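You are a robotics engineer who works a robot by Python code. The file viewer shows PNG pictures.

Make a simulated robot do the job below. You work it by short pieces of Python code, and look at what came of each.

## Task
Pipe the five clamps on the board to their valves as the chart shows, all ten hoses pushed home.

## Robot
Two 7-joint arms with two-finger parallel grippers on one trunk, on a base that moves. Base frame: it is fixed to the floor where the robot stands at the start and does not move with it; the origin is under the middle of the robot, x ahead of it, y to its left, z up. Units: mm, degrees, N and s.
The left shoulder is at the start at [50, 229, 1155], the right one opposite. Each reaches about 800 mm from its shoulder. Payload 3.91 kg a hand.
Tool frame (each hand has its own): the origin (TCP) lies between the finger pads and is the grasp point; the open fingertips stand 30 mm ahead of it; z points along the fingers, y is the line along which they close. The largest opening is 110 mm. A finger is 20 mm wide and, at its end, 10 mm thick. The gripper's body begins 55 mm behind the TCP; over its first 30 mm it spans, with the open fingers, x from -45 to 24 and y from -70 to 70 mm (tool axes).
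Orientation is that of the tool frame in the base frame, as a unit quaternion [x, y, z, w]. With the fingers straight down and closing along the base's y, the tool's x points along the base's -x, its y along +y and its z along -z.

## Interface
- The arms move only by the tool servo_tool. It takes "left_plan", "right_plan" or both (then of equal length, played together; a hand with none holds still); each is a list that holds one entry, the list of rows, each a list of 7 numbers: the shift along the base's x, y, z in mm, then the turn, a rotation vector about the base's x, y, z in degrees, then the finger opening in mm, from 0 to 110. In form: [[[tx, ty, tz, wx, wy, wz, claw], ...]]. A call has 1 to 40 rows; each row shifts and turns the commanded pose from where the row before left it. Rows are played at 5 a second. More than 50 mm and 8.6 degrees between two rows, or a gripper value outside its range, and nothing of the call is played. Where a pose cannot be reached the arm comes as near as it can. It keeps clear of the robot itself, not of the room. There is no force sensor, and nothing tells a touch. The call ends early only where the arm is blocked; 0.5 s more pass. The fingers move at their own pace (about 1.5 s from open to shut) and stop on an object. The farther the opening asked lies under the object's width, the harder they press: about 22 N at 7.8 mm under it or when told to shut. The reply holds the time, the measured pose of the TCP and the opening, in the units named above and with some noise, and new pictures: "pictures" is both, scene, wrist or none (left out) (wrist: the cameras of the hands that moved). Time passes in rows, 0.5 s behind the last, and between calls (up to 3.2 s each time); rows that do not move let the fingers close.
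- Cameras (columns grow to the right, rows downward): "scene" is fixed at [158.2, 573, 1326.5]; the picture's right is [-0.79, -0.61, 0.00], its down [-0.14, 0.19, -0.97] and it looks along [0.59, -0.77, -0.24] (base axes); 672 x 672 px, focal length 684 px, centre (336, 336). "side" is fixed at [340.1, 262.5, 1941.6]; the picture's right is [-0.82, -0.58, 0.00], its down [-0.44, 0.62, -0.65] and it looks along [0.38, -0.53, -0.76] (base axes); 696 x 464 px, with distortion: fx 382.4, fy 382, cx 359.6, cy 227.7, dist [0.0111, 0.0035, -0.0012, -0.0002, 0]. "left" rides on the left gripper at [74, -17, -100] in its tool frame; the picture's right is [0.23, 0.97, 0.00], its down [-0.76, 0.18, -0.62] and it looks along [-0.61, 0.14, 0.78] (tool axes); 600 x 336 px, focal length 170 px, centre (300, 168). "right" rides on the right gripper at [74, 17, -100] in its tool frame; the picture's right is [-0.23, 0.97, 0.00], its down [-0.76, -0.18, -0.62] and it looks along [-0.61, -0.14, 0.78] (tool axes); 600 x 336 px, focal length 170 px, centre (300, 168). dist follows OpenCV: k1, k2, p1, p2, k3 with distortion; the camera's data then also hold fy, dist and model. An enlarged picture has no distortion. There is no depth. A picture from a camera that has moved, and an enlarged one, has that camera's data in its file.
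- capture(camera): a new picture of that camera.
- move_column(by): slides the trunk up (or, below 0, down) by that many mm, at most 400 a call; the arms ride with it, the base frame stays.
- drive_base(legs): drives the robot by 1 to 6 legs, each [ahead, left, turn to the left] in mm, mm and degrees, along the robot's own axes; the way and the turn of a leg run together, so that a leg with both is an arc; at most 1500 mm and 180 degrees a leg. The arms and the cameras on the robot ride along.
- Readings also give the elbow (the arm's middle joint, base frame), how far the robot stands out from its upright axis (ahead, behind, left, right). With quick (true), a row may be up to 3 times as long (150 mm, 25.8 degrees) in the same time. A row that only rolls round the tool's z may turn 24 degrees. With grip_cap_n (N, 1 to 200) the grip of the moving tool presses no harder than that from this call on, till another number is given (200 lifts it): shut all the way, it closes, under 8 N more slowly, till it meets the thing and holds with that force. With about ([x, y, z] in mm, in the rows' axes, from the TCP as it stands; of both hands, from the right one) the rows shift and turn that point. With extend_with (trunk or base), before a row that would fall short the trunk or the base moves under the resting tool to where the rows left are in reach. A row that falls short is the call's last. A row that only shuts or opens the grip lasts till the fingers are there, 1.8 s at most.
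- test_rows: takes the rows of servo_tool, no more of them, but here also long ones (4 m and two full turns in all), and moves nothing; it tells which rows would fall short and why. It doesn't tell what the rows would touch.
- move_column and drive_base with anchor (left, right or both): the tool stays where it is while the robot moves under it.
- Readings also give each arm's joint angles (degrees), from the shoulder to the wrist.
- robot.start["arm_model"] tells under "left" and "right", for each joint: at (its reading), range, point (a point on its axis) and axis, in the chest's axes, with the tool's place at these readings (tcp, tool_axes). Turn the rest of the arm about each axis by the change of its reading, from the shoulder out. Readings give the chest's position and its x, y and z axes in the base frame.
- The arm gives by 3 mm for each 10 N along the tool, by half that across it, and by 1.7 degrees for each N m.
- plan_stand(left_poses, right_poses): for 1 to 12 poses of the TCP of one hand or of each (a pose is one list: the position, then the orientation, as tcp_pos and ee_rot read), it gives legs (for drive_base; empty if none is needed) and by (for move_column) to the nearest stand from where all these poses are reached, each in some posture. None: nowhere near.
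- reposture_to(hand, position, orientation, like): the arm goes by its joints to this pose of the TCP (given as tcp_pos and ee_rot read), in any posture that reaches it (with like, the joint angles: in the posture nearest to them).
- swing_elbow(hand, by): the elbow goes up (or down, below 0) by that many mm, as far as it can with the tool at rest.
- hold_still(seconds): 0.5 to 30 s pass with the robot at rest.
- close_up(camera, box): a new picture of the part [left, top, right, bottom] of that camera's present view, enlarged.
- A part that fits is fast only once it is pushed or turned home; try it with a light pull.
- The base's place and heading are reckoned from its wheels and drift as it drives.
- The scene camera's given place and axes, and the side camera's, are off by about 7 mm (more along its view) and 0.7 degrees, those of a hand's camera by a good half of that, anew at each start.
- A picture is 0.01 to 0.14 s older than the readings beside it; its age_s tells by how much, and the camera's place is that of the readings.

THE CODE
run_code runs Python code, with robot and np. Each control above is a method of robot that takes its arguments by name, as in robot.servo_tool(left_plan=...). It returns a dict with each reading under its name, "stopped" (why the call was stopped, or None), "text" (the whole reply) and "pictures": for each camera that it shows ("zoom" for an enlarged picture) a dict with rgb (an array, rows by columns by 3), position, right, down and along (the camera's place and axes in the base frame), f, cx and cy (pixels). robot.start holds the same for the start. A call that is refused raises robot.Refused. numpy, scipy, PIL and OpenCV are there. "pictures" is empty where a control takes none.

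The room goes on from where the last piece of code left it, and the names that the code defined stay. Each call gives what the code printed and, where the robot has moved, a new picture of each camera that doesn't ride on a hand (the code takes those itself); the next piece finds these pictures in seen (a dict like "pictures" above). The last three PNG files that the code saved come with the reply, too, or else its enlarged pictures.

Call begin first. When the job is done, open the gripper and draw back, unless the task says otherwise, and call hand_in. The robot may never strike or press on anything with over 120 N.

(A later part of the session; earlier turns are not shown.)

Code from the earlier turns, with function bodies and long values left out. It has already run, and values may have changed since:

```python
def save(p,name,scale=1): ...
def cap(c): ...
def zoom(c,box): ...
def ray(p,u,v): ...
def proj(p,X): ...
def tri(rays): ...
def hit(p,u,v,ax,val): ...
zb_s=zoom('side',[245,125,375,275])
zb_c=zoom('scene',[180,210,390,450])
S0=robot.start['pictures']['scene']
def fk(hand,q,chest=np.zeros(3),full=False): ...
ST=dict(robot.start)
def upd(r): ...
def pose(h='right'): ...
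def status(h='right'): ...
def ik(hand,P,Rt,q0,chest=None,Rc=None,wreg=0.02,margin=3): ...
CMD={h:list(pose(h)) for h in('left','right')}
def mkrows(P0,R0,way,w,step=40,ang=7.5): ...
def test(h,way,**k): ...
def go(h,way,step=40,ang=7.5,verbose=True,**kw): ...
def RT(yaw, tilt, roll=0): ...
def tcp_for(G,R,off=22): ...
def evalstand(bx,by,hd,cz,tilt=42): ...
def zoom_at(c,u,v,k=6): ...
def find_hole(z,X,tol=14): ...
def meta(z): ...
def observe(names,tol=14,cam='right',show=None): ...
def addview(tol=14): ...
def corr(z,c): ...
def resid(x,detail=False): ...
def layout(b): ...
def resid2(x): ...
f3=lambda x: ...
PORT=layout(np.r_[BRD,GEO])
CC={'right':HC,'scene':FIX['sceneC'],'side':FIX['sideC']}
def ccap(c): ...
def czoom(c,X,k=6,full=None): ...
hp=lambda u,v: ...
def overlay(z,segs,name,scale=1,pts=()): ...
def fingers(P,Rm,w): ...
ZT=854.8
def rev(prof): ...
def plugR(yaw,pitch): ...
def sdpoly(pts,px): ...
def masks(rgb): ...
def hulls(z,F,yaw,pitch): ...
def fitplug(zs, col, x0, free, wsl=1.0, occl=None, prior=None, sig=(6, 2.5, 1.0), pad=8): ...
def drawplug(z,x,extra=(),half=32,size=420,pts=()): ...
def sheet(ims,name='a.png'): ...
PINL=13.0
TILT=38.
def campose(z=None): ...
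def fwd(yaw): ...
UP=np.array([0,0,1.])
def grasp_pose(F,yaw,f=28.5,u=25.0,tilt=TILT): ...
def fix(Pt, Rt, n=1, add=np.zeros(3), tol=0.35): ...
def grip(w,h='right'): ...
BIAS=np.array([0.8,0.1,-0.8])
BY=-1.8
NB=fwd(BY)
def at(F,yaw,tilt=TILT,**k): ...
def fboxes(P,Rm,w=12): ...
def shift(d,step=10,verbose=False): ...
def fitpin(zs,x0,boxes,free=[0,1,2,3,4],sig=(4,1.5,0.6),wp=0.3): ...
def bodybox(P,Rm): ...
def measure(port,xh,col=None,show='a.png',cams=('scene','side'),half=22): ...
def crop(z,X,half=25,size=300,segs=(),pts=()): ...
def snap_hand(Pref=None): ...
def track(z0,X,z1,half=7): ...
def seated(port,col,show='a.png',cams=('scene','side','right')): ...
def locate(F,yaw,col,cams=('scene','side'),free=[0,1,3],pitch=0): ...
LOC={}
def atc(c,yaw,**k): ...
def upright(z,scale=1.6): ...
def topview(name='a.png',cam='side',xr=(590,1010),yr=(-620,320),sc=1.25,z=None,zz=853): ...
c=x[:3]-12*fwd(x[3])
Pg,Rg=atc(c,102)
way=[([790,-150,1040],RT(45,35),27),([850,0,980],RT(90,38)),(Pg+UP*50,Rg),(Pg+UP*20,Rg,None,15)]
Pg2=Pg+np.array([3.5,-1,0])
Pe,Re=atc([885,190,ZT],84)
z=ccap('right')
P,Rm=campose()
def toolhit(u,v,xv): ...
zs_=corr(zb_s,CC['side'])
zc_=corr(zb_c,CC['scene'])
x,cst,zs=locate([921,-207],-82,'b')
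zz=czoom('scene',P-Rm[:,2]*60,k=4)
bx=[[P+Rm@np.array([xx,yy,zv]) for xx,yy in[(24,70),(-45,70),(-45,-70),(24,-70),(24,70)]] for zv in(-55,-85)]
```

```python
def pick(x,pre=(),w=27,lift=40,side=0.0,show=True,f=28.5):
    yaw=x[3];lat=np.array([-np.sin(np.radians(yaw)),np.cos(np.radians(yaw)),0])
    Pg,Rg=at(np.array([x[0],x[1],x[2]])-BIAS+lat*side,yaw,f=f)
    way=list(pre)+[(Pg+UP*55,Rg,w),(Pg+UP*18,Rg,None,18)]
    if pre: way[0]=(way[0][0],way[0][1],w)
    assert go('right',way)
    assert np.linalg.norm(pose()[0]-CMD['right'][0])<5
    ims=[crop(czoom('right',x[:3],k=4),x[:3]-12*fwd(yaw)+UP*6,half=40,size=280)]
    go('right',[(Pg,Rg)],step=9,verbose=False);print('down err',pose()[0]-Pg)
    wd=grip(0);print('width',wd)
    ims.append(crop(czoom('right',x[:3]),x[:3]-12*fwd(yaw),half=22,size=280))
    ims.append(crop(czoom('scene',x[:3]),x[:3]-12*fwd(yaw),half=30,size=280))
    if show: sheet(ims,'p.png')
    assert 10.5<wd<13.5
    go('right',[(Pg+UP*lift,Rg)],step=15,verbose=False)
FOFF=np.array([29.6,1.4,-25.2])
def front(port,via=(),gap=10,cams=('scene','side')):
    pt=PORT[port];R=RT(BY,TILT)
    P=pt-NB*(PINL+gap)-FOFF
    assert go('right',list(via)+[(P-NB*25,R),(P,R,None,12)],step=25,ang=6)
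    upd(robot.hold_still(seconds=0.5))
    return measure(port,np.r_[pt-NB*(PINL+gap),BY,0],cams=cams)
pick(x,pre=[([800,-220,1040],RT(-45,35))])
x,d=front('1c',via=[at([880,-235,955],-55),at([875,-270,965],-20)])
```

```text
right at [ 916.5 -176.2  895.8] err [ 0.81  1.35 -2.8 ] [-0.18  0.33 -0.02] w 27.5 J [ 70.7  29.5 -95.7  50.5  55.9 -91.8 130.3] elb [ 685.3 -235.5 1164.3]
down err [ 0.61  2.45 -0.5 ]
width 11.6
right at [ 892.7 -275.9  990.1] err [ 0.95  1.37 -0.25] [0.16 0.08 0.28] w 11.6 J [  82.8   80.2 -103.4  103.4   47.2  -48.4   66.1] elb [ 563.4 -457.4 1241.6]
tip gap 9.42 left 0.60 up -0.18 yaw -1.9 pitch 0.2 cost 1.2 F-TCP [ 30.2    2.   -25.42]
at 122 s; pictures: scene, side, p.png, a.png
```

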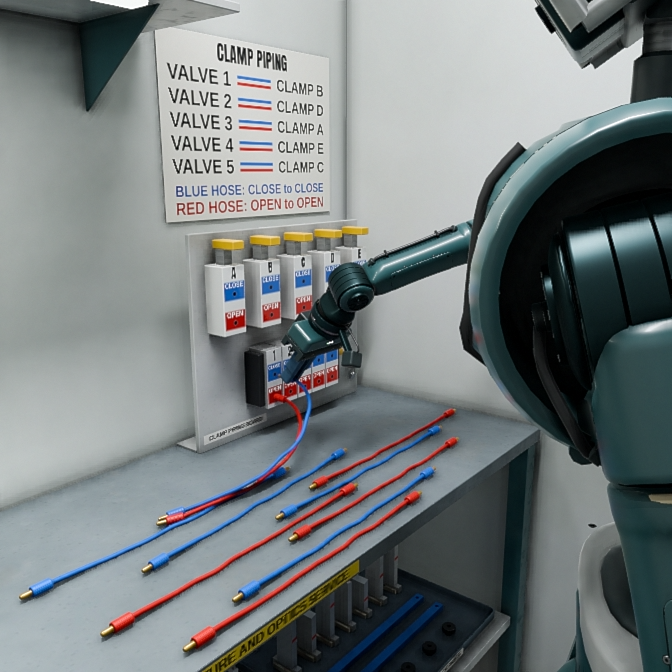

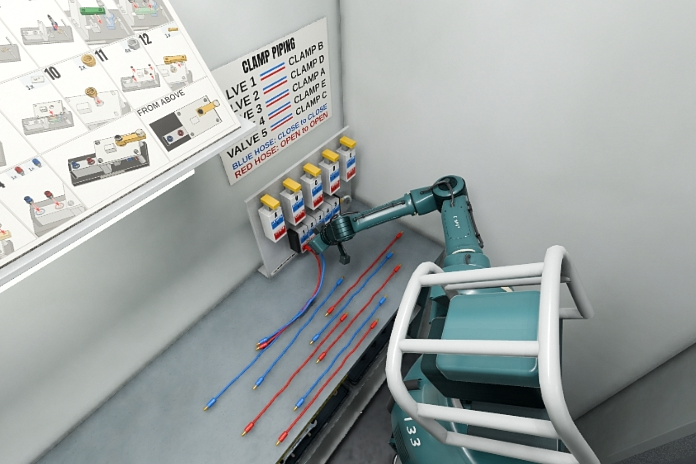

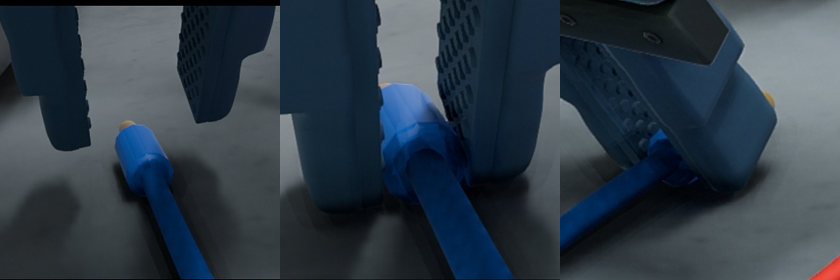

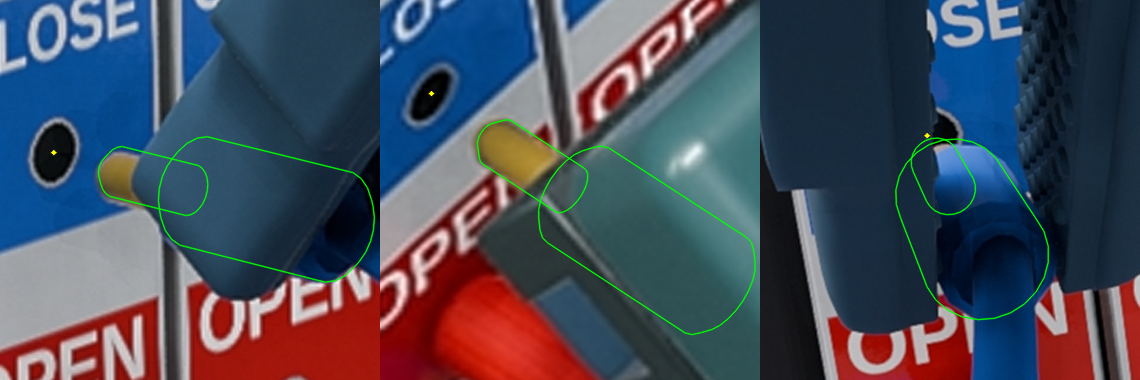

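```python
def snap_hand():
    P,Rm=CMD['right'];X=P+Rm@np.array([2,56,-68.]);return czoom('scene',X),X
DONE=['1o']
def push(port,d,over=5.5,release=True,back=(70,80),w=26):
    pt=PORT[port]
    shift(-d-NB*2,step=5)
    z0,X0=snap_hand();C0=CMD['right'][0].copy();log={}
    def to(depth,dz=0,step=3):
        go('right',[(C0+NB*(depth+2)+UP*dz,CMD['right'][1])],step=step,verbose=False)
        t=track(z0,X0,snap_hand()[0]);print('  cmd depth %.1f true %.2f up %.2f readdefl %.1f'%(depth,t[0]-2,t[1],(pose()[0]-CMD['right'][0]-BIAS)@NB));return t[0]-2
    a=to(4.5)
    if not a>2.5:
        to(-8);print('MISSED');return False
    b=to(PINL+over,dz=-1.0)
    if not b>PINL-1.0: b=to(PINL+over+2.5,dz=-1.5)
    c=to(b-2.2);e=to(b)
    ok=b>PINL-1.0 and c>b-0.9
    print(port,'home and holds' if ok else 'CHECK')
    if ok and release:
        grip(w);P,Rm=CMD['right']
        go('right',[(P-Rm[:,2]*25+UP*10,Rm,None,12),(P-NB*back[0]+UP*back[1],Rm)],step=25,verbose=False)
        DONE.append(port)
        zs=[czoom(c,pt-NB*10) for c in('scene','side')]
        sheet([drawplug(z,np.r_[pt,BY,0],half=30,size=260) for z in zs],'s.png')
    return ok
push('1c',d)
topview('a.png');
```

```text
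cmd depth 4.5 true 3.19 up 0.21 readdefl -2.6
  cmd depth 18.5 true 13.72 up 0.93 readdefl -5.5
  cmd depth 11.5 true 13.26 up 0.17 readdefl 1.3
  cmd depth 13.7 true 13.25 up 0.36 readdefl -0.9
1c home and holds
at 129 s; pictures: scene, side, s.png, a.png
```

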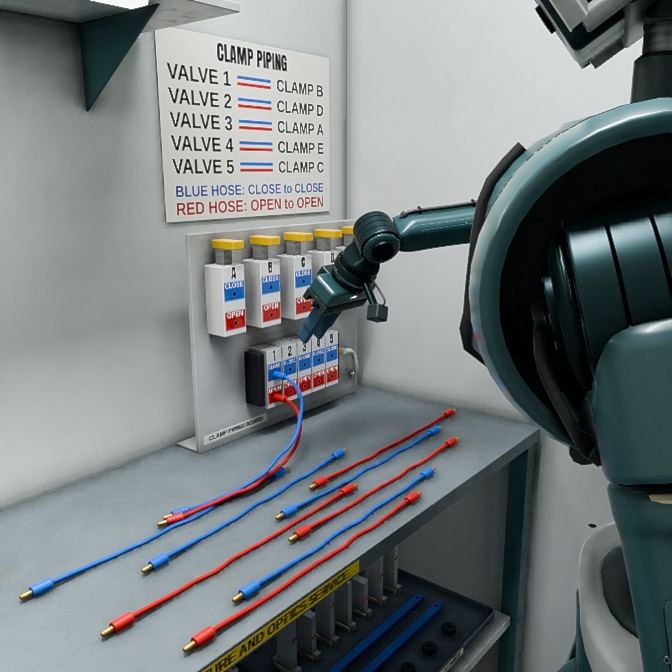

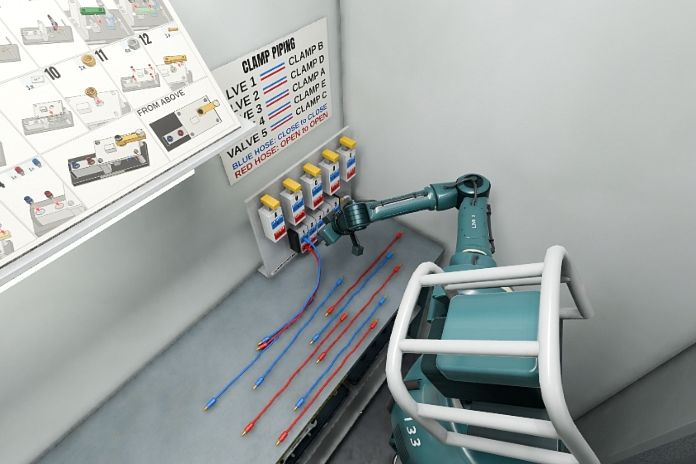

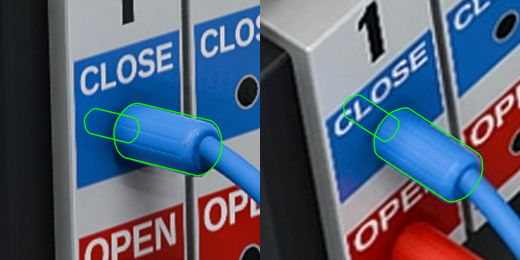

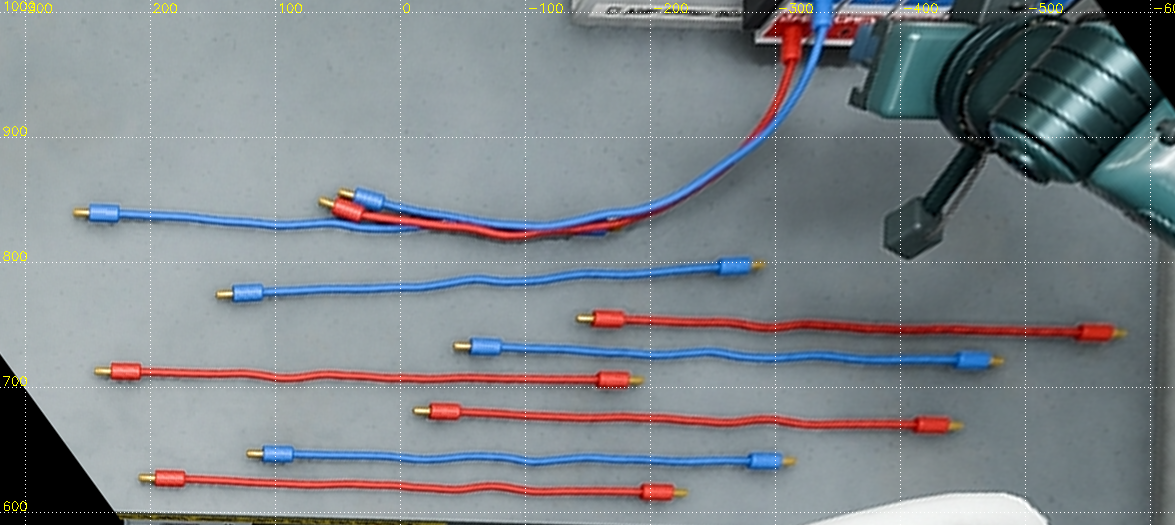

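```python
xa,ca,zs=locate([854,39],78,'b',free=[0,1,2,3]);xb,cb,zs2=locate([845,54],72,'r',free=[0,1,2,3]);print(xa,ca,xb,cb)
z=czoom('side',np.array([845,20,855.]),k=6)
im=topview(None,z=z,xr=(790,900),yr=(-60,110),sc=4)
save(im,'a.png')
save(crop(zs[0],np.array([845,20,855.]),half=55,size=440),'b.png')
```

```text
[852.91  37.5  855.73  75.91   0.  ] 197.55630313460787 [845.53  53.49 855.33  71.31   0.  ] 117.71722353993478
at 129 s; pictures: a.png, b.png
```

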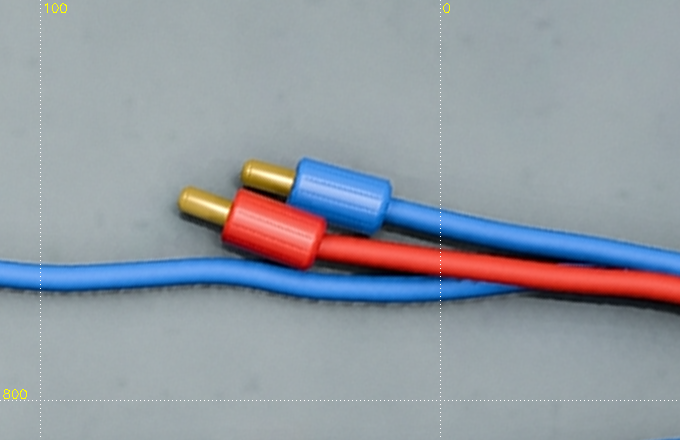

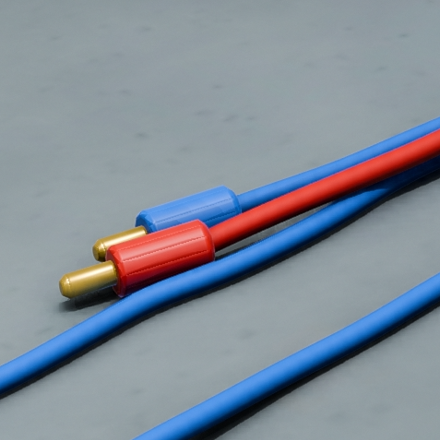

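```python
def latv(yaw): return np.array([-np.sin(np.radians(yaw)),np.cos(np.radians(yaw)),0])
def nudge(x,up,dist,w=30,pre=(),sgn=-1):
    # straddle the sleeve with one finger 'up' mm higher than for a grip, slide it by dist along sgn*lateral
    yaw=x[3];lat=latv(yaw)*sgn
    Pg,Rg=at(np.array([x[0],x[1],ZT])-BIAS,yaw)
    P0=Pg+lat*(w/2-6.5-2.0)
    way=list(pre)+[(P0+UP*55,Rg,w),(P0+UP*(up+12),Rg,None,18),(P0+UP*up,Rg,None,6)]
    if pre: way[0]=(way[0][0],way[0][1],w)
    assert go('right',way)
    ims=[crop(czoom('right',x[:3]),x[:3]-12*fwd(yaw),half=28,size=280)]
    go('right',[(P0+UP*up+lat*(dist+2),Rg)],step=5)
    Fn=np.array([x[0],x[1],ZT])+lat*dist
    ims.append(crop(czoom('right',Fn),Fn-12*fwd(yaw),half=28,size=280))
    go('right',[(Pg+lat*dist+UP*20,Rg)],step=8,verbose=False)
    sheet(ims,'p.png');return Fn
Fn=nudge(xa,8.5,22,pre=[([820,-150,1040],RT(45,38))])
x,cst,zs=locate(Fn,xa[3],'b',('scene','right'));print(x,cst)
sheet([drawplug(z,x,size=300,half=40) for z in zs],'b.png')
```

```text
right at [852.7  10.8 888.8] err [ 1.23  2.62 -0.3 ] [0.13 0.17 0.06] w 29.9 J [ 69.6  45.8 -99.2  79.3 102.9 -29.7 -35.2] elb [ 666.1 -319.1 1170.8]
right at [875.6   3.5 887.3] err [ 0.85  1.17 -1.8 ] [0.12 0.3  0.2 ] w 29.8 J [ 68.   44.2 -95.5  73.  107.5 -33.2 -42.4] elb [ 664.1 -311.6 1165.5]
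[877.21  26.31 854.8   68.77   0.  ] 125.15688527394462
at 135 s; pictures: scene, side, p.png, b.png
```

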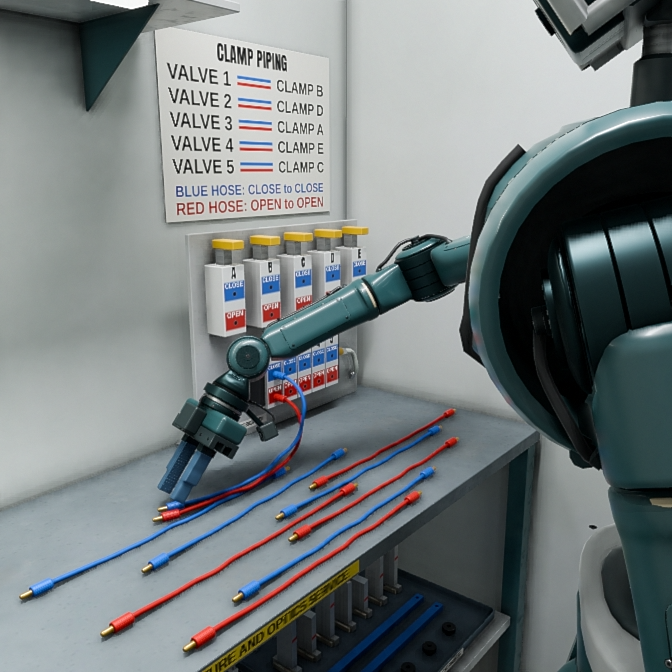

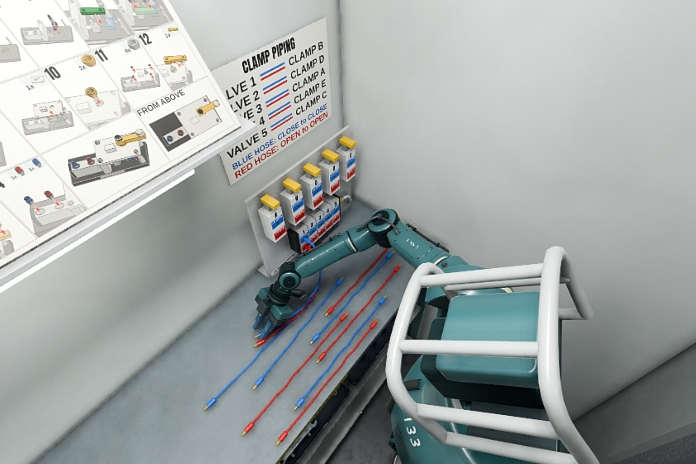

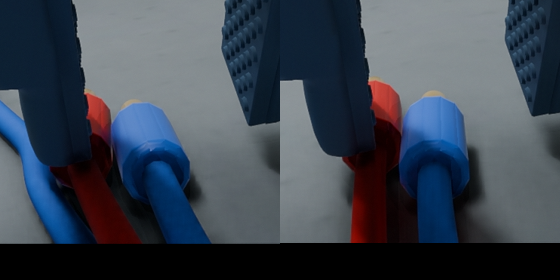

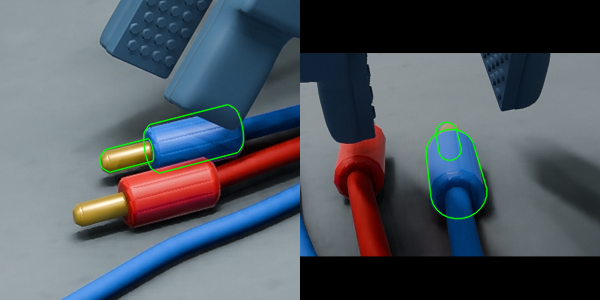

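```python
go('right',[(CMD['right'][0]+[-30,-60,110],RT(60,20))])
xa,ca,zs=locate([877,26],69,'b',('scene','right'));xb,cb,zs2=locate([862,46],69,'r',('scene','right'));print(xa,ca,xb,cb,'lat sep',(xb[:3]-xa[:3])@latv(xa[3]))
sheet([drawplug(zs[0],xa,size=260,half=40),drawplug(zs[1],xa,size=260,half=40),drawplug(zs2[0],xb,size=260,half=40),drawplug(zs2[1],xb,size=260,half=40)],'b.png')
```

```text
right at [ 837.9  -55.7 1009. ] err [ 1.4 -0.1 -1.6] [ 0.05 -0.33  0.16] w 29.8 J [  92.4   55.6 -105.9   98.3   87.9  -55.9    3.4] elb [ 654.8 -361.6 1265.1]
[876.48  26.48 854.8   66.61   0.  ] 67.41604575911396 [859.3   49.14 854.8   68.22   0.  ] 33.59606310478319 lat sep 24.76246730846677
at 136 s; pictures: scene, side, b.png
```

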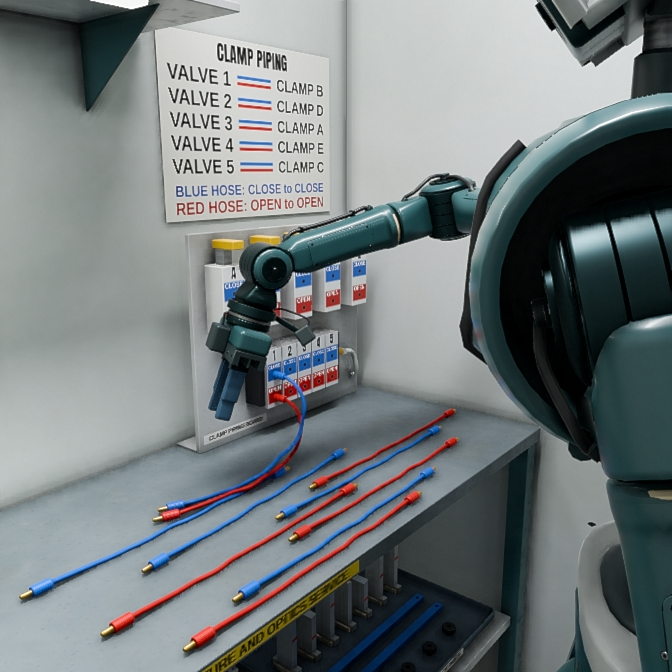

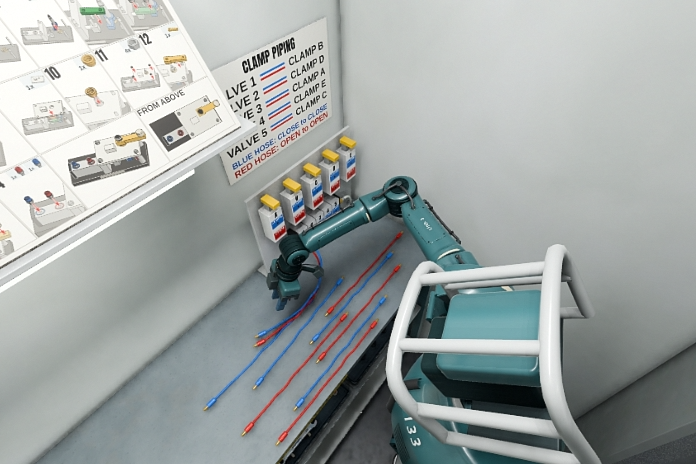

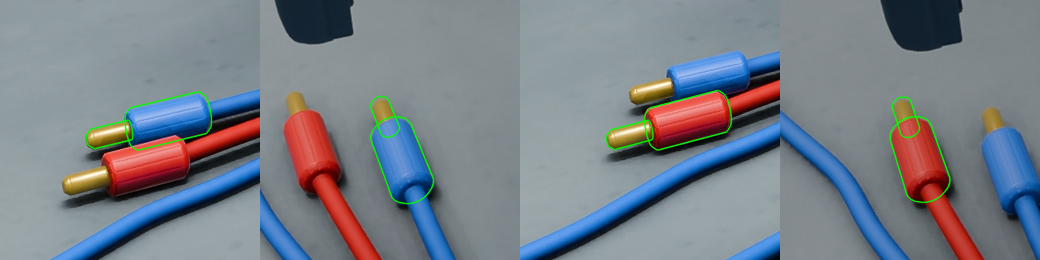

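```python
def place(F,yaw,via=(),h=15,w=26,up=55):
    Pe,Re=at(np.array([F[0],F[1],ZT])-BIAS,yaw)
    assert go('right',list(via)+[(Pe+UP*h,Re),(Pe+UP*0.6,Re,None,7)],step=22,ang=6)
    grip(w);go('right',[(Pe+UP*up,Re)],step=20,verbose=False)
pick(xa,w=22,side=-2.8,lift=15)
place([935,48],68)
xb,cb,zs2=locate(xb[:2],xb[3],'r',('scene',));print(xb,cb)
sheet([drawplug(zs2[0],xb,size=260,half=40)],'b.png')
```

```text
right at [868.8  -0.5 898. ] err [ 1.86  0.39 -0.6 ] [-0.06 -0.25  0.34] w 21.6 J [  73.6   46.9 -103.8   81.6   93.2  -25.8  -17. ] elb [ 665.7 -324.3 1187.7]
down err [ 1.66  1.89 -0.1 ]
width 11.5
right at [925.2  22.8 880.1] err [ 1.68  1.32 -1.1 ] [ 0.22 -0.29 -0.08] w 11.5 J [ 67.3  35.5 -93.5  58.5 108.  -32.6 -39.9] elb [ 674.8 -269.2 1153.9]
[857.5   49.52 854.8   68.21   0.  ] 13.930744614082323
at 142 s; pictures: scene, side, p.png, b.png
```

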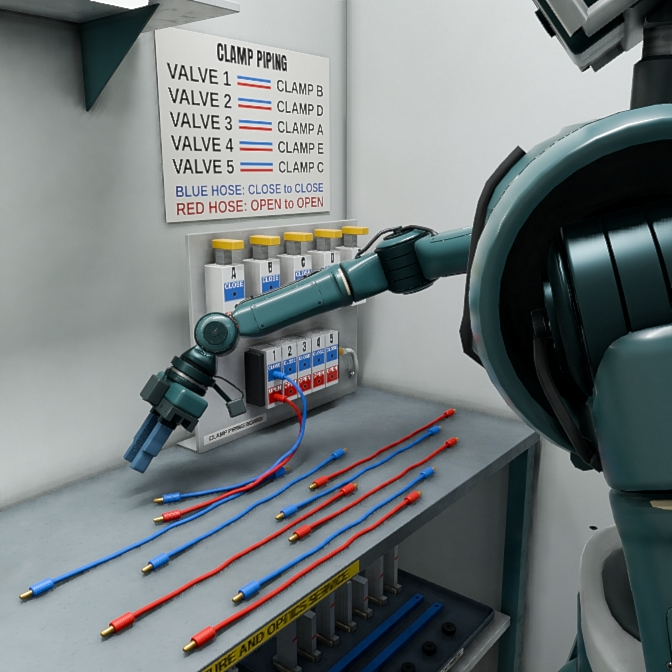

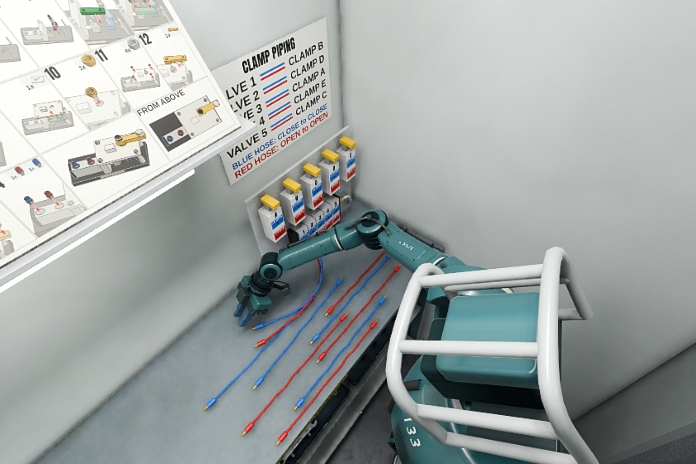

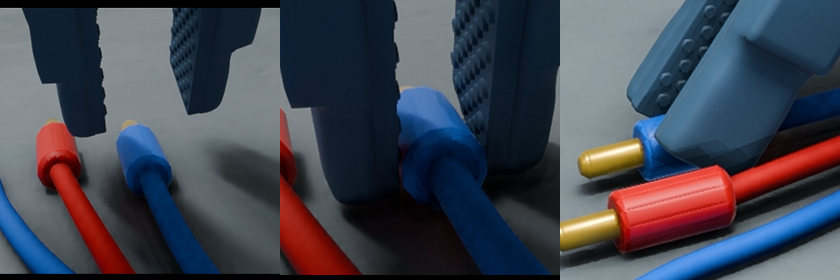

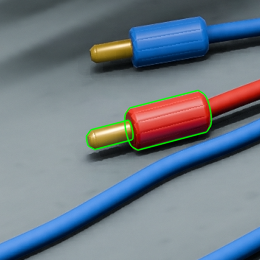

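```python
LOOK=([770,-380,1060],RT(0,32))
go('right',[([830,-100,1050],RT(45,35)),LOOK],step=35)
topview('a.png');
z=czoom('side',np.array([830,-150,855.]),k=6)
save(topview(None,z=z,xr=(770,900),yr=(-250,-60),sc=3),'b.png')
```

```text
right at [ 771.7 -376.5 1058.7] err [ 1.7  3.5 -1.3] [0.22 0.2  0.06] w 26.7 J [ 100.   112.6 -104.6  121.2   66.5  -60.1   34.8] elb [ 399.2 -509.9 1234.8]
at 146 s; pictures: scene, side, a.png, b.png
```

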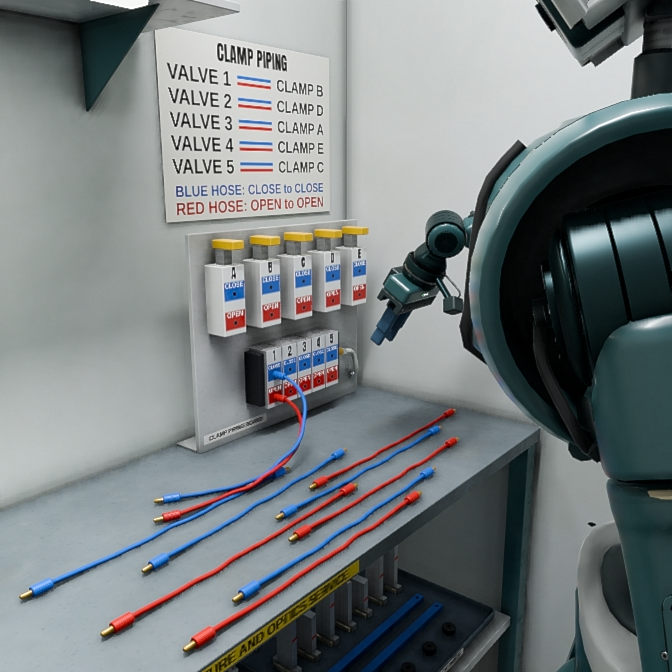

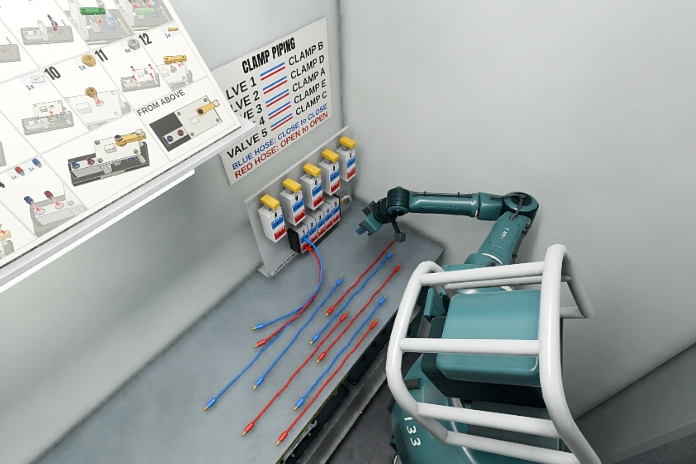

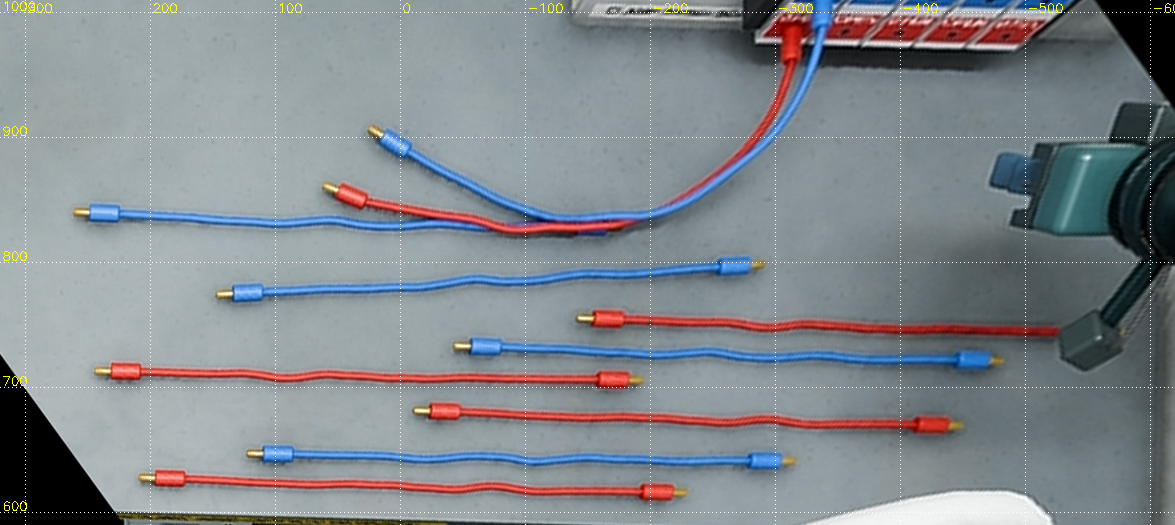

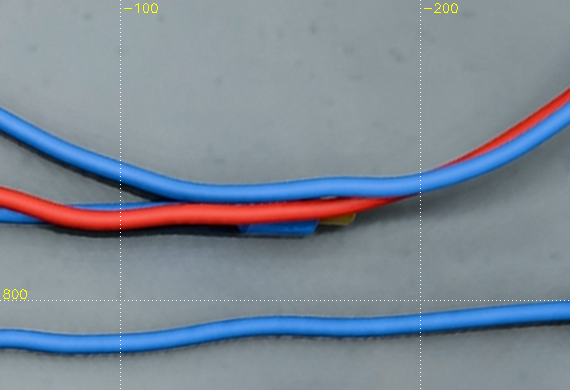

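```python
print(ST['stands out'])
x,cst,zs=locate([840,249],90,'b');print(x,cst)
pick(x,pre=[([800,-100,1050],RT(45,35)),([830,150,990],RT(85,38))],lift=2)
P0=CMD['right'][0].copy()
go('right',[(P0+[-8,-110,0],RT(89,38))],step=12)
```

```text
[375.0, 295.0, 511.0, 578.0]
[839.78 248.25 854.8   88.04   0.  ] 59.78168884304524
right at [838.5 220.1 897.6] err [ 0.5   0.44 -1.  ] [0.15 0.12 0.12] w 26.7 J [ 69.    9.8 -92.   45.9 106.3 -40.8 -45.4] elb [ 670.2 -132.3 1145.7]
down err [ 1.8   2.14 -0.9 ]
width 11.8
right at [828.8 111.5 882.2] err [-1.2   1.84 -0.4 ] [0.31 0.11 0.18] w 11.8 J [ 68.1  30.1 -95.7  67.7 107.1 -36.3 -46.5] elb [ 678.5 -239.1 1151.3]
at 155 s; pictures: scene, side, p.png
```

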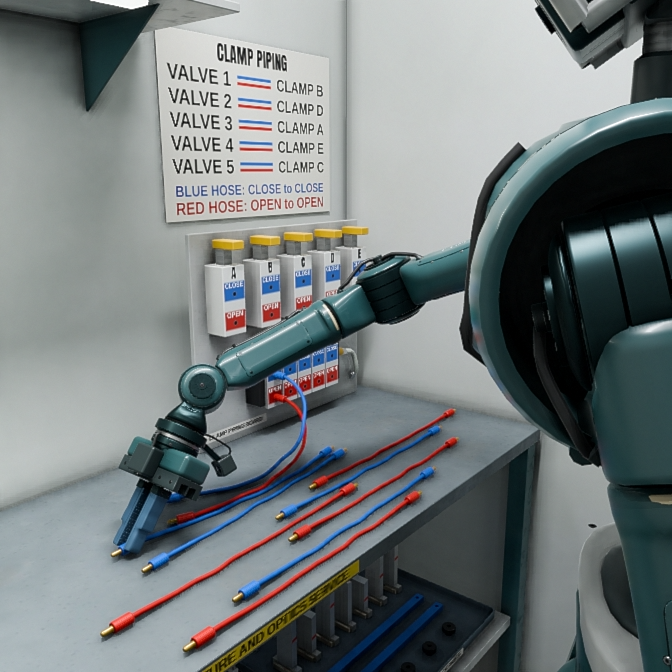

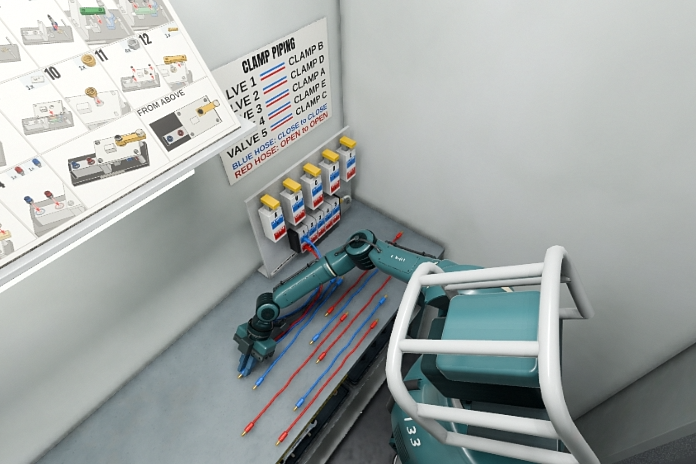

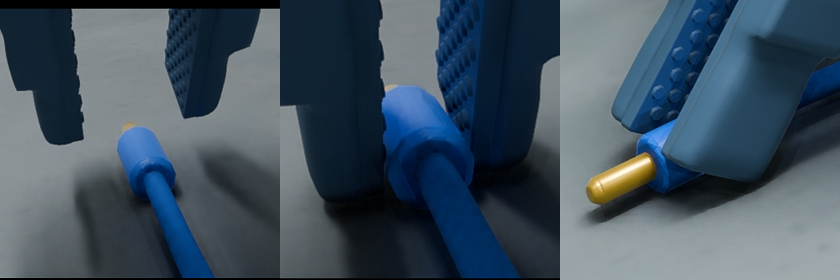

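```python
save(upright(ccap('right')),'a.png')
save(zoom('scene',[100,400,370,580]),'b.png')
```

```text
at 155 s; pictures: a.png, b.png
```

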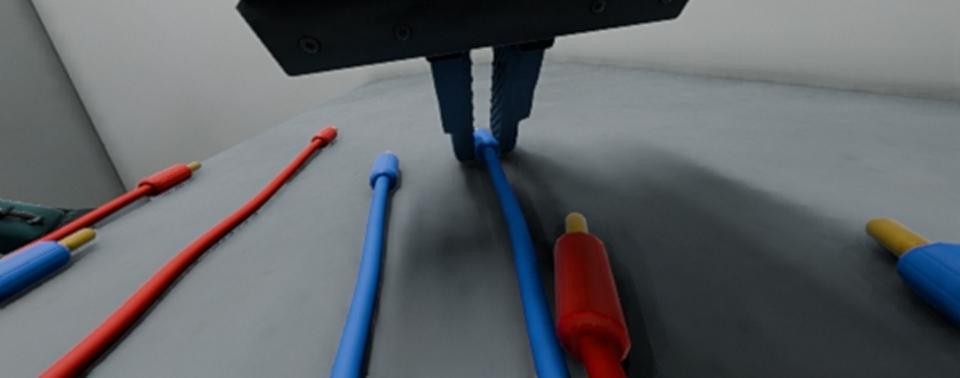

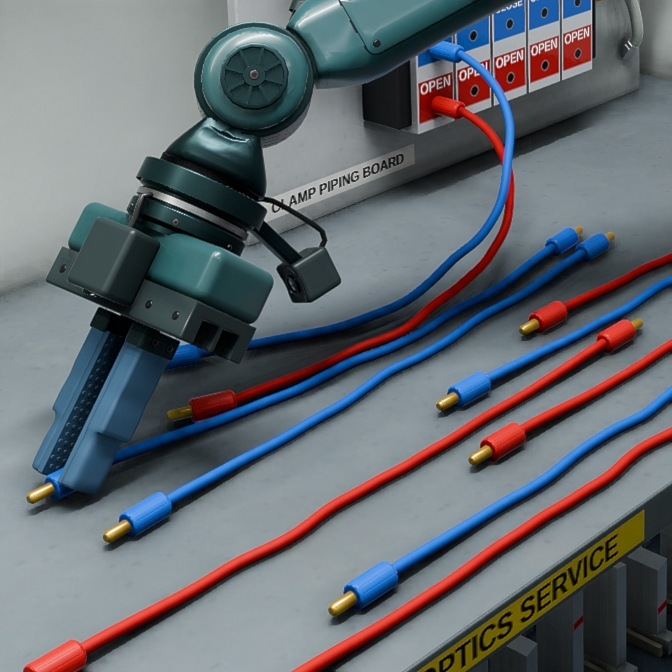

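```python
place([808,28],95,h=2,w=22)
go('right',[([800,-130,1030],RT(45,35)),LOOK],step=35)
topview('a.png');
```

```text
right at [811.3   0.4 882.8] err [1.62 0.89 1.6 ] [ 0.26 -0.19  0.33] w 11.8 J [ 64.   47.8 -92.   80.1 111.9 -40.8 -61.8] elb [ 651.5 -331.3 1160.7]
right at [ 769.3 -378.  1060.4] err [-0.7  2.   0.4] [0.16 0.2  0.28] w 21.7 J [ 84.  112.1 -92.1 121.6  69.3 -55.4  36.9] elb [ 402.  -511.1 1262.9]
at 162 s; pictures: scene, side, a.png
```

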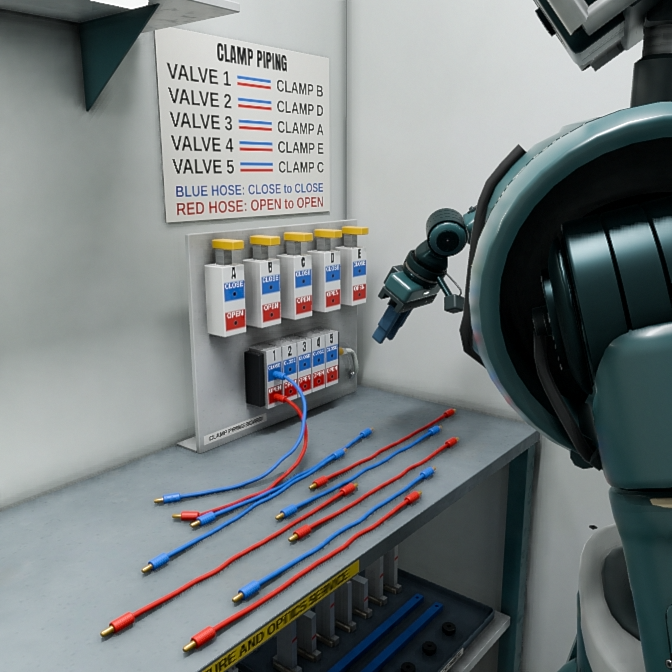

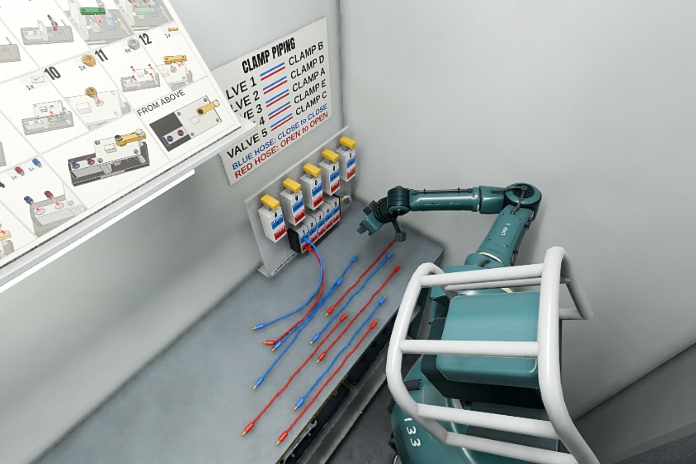

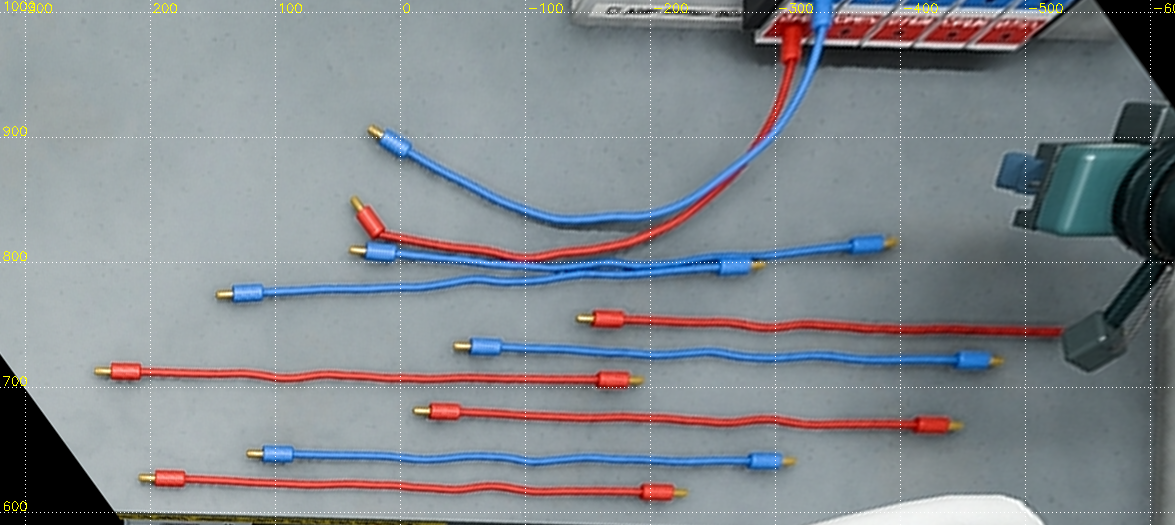

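```python
save(crop(czoom('scene',np.array([830,20,855.])),np.array([830,15,855.]),half=50,size=400),'b.png')
x,cst,zs=locate([775,134],90,'b');print(x,cst)
pick(x,pre=[([780,-100,1050],RT(45,35)),([775,60,990],RT(85,38))],lift=2,show=False)
place([772,-35],88,h=2,w=22)
go('right',[([780,-170,1030],RT(45,35)),LOOK],step=35)
topview('a.png');
```

```text
[774.94 134.05 854.8   93.57   0.  ] 40.187254804567765
right at [776.4 107.9 900.4] err [0.48 2.39 1.8 ] [ 0.08 -0.01  0.2 ] w 26.7 J [ 68.3  35.8 -95.5  83.   97.  -36.5 -36.8] elb [ 676.7 -272.  1157.4]
down err [2.08 3.19 0.5 ]
width 11.7
right at [770.8 -59.7 880.8] err [ 0.59  3.88 -0.4 ] [-0.11 -0.24  0.46] w 11.6 J [ 61.2  61.6 -93.8  95.8 104.6 -32.9 -52. ] elb [ 616.8 -396.3 1172.8]
right at [ 769.6 -378.3 1060.5] err [-0.4  1.7  0.5] [-0.06  0.06  0.22] w 21.7 J [ 76.7 112.1 -87.1 121.5  69.8 -52.7  38.2] elb [ 406.2 -506.9 1276.3]
at 175 s; pictures: scene, side, b.png, a.png
```

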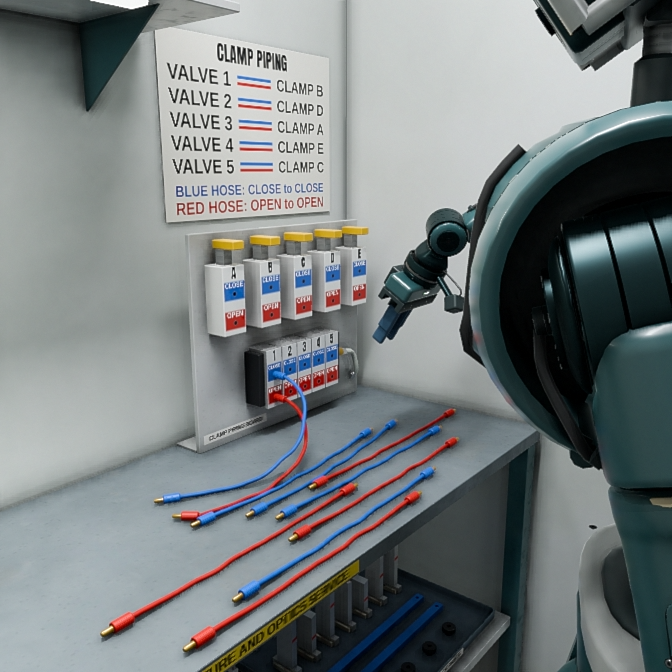

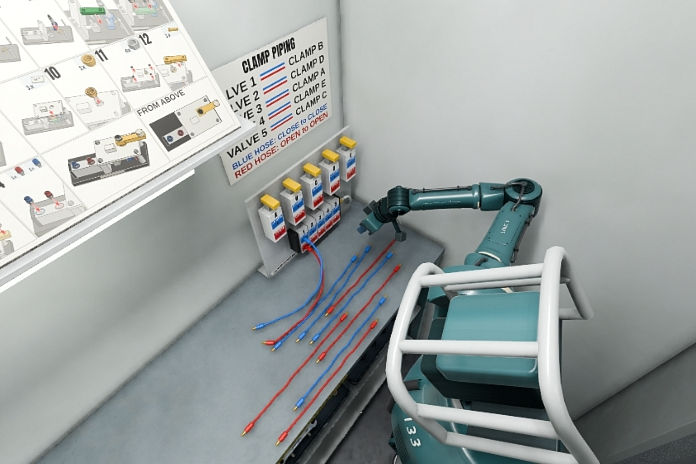

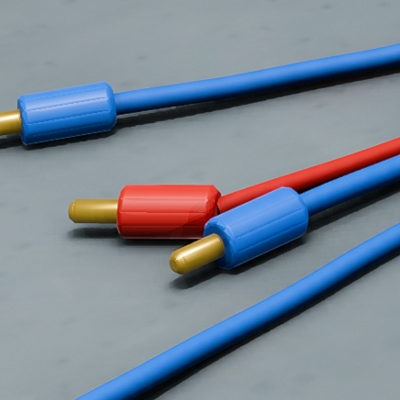

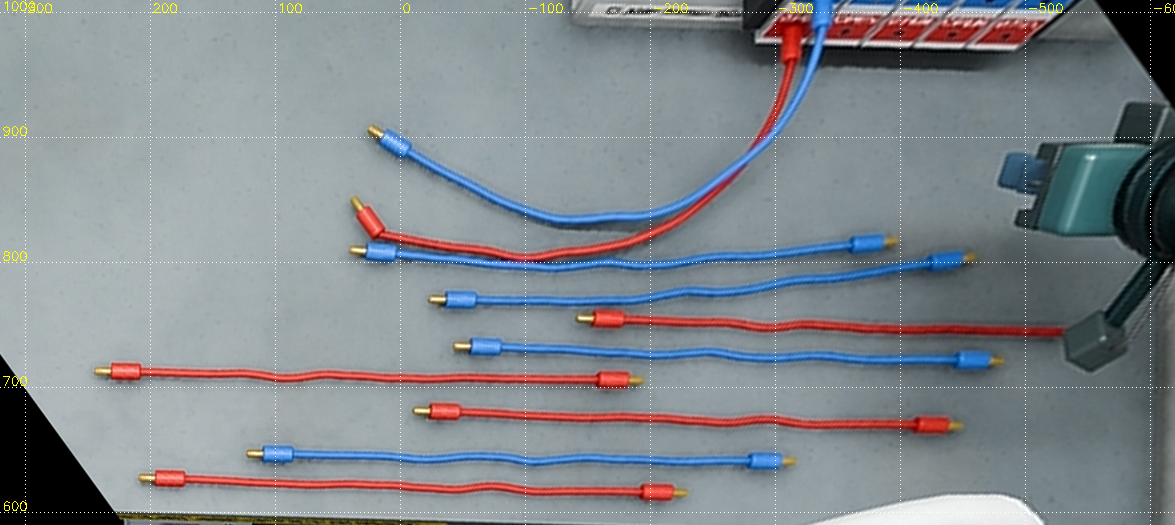

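```python
def pick(x,pre=(),w=27,lift=40,side=0.0,show=True,f=28.5,du=0.0):
    global BIAS
    yaw=x[3];lat=latv(yaw)
    Pt,Rg=at(np.array([x[0],x[1],x[2]+du])+lat*side,yaw,f=f)
    Pg=Pt-BIAS
    way=list(pre)+[(Pg+UP*55,Rg,w),(Pg+UP*32,Rg,None,18)]
    if pre: way[0]=(way[0][0],way[0][1],w)
    assert go('right',way)
    assert np.linalg.norm(pose()[0]-CMD['right'][0])<6
    es=[]
    for hgt in (26,21,17):
        go('right',[(Pg+UP*hgt,Rg)],verbose=False);es+=[pose()[0]-CMD['right'][0],campose()[0]-CMD['right'][0]]
    BIAS=0.8*np.mean(es,0)+0.2*BIAS;Pg=Pt-BIAS
    ims=[crop(czoom('right',x[:3],k=4),x[:3]-12*fwd(yaw)+UP*6,half=40,size=280)]
    go('right',[(Pg+UP*13,Rg),(Pg,Rg)],step=7,verbose=False);print('bias',BIAS,'down err',pose()[0]-Pt)
    wd=grip(0);print('width',wd)
    ims.append(crop(czoom('right',x[:3]),x[:3]-12*fwd(yaw),half=22,size=280))
    ims.append(crop(czoom('scene',x[:3]),x[:3]-12*fwd(yaw),half=30,size=280))
    if show: sheet(ims,'p.png')
    assert 10.5<wd<13.5
    go('right',[(Pg+UP*lift,Rg)],step=15,verbose=False)
x=LOC['r2',1]
pick(x,pre=[([750,-460,1000],RT(-50,35))],lift=4)
go('right',[at([742,-440,862],-91)],step=15)
x,d=front('2o',via=[at([790,-385,900],-65),at([850,-335,920],-25)])
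```

```text
right at [ 742.6 -534.6  912.2] err [-0.62  3.   -0.4 ] [-0.12  0.12  0.17] w 26.5 J [  69.2   89.7 -106.3   90.    53.2  -73.2  129.3] elb [ 518.2 -486.2 1241. ]
bias [-0.18  2.4  -0.8 ] down err [1.18 1.3  0.1 ]
width 11.7
right at [ 743.4 -408.8  887.3] err [0.9 2.7 0.3] [-0.13  0.02  0.05] w 11.7 J [  72.7   77.2 -111.8   98.8   53.8  -83.6  147.6] elb [ 569.5 -448.1 1221.3]
right at [ 890.5 -314.6  950.4] err [-0.08  2.65  2.05] [-0.2  -0.32 -0.09] w 11.7 J [  80.2   81.3 -108.6   98.5   43.2  -39.1   68.1] elb [ 554.9 -463.  1240.4]
tip gap 11.40 left 1.31 up 1.10 yaw -2.0 pitch -0.5 cost 11.5 F-TCP [ 28.25   2.79 -24.  ]
at 190 s; pictures: scene, side, p.png, a.png
```

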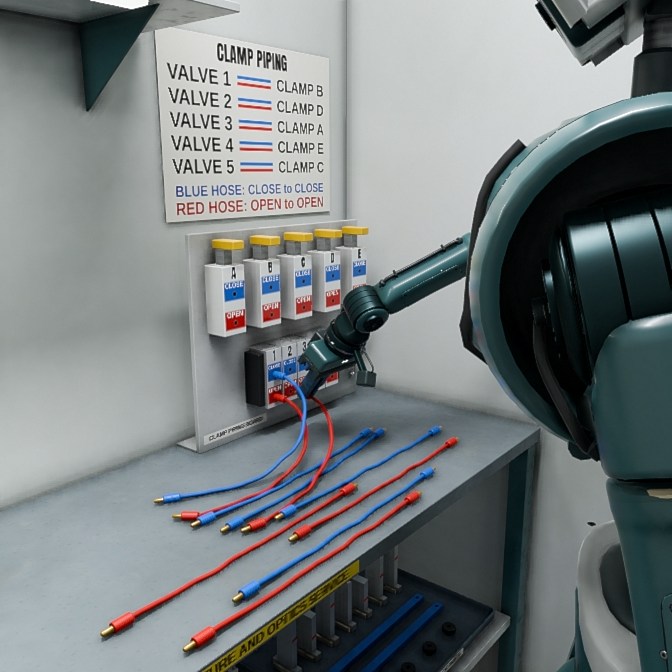

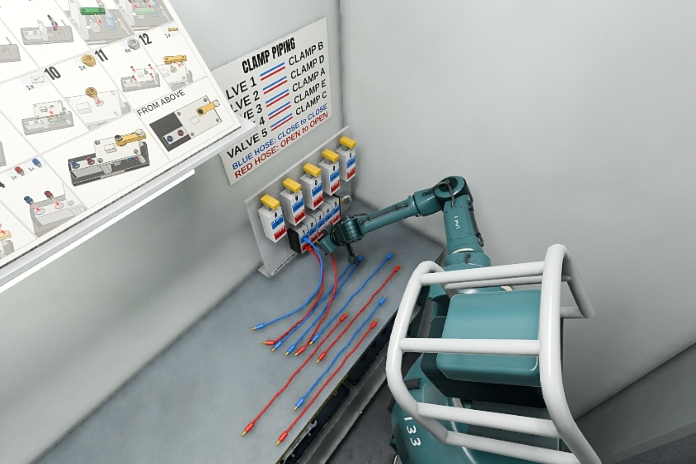

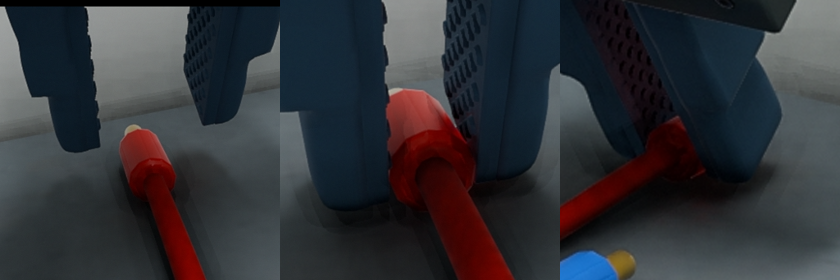

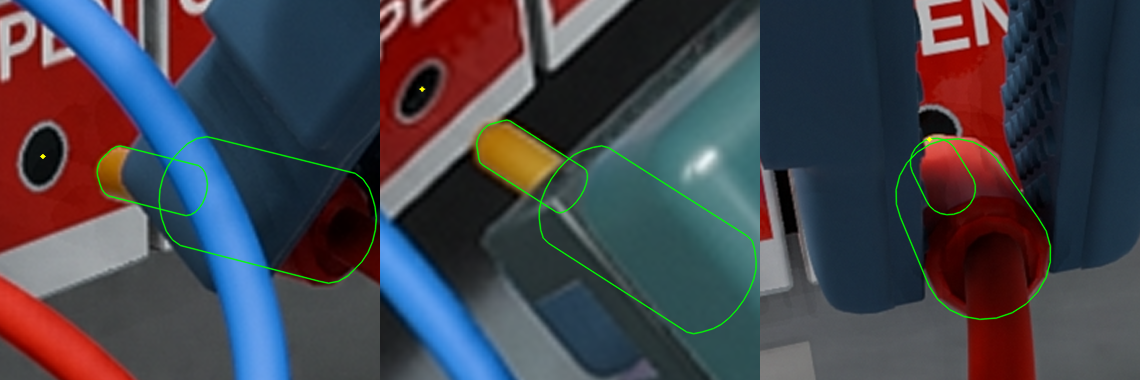

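```python
if push('2o',d):
    go('right',[LOOK],step=35);topview('a.png')
```

```text
cmd depth 4.5 true 3.48 up 1.04 readdefl -1.2
  cmd depth 18.5 true 13.13 up 1.04 readdefl -5.7
  cmd depth 10.9 true 12.75 up 0.36 readdefl 1.7
  cmd depth 13.1 true 12.86 up 0.32 readdefl -0.4
2o home and holds
right at [ 770.5 -376.4 1058.3] err [ 0.5  3.6 -1.7] [ 0.08 -0.3   0.14] w 25.7 J [ 92.2 112.2 -98.1 121.7  67.6 -58.1  36.3] elb [ 401.3 -508.1 1244.6]
at 198 s; pictures: scene, side, s.png, a.png
```

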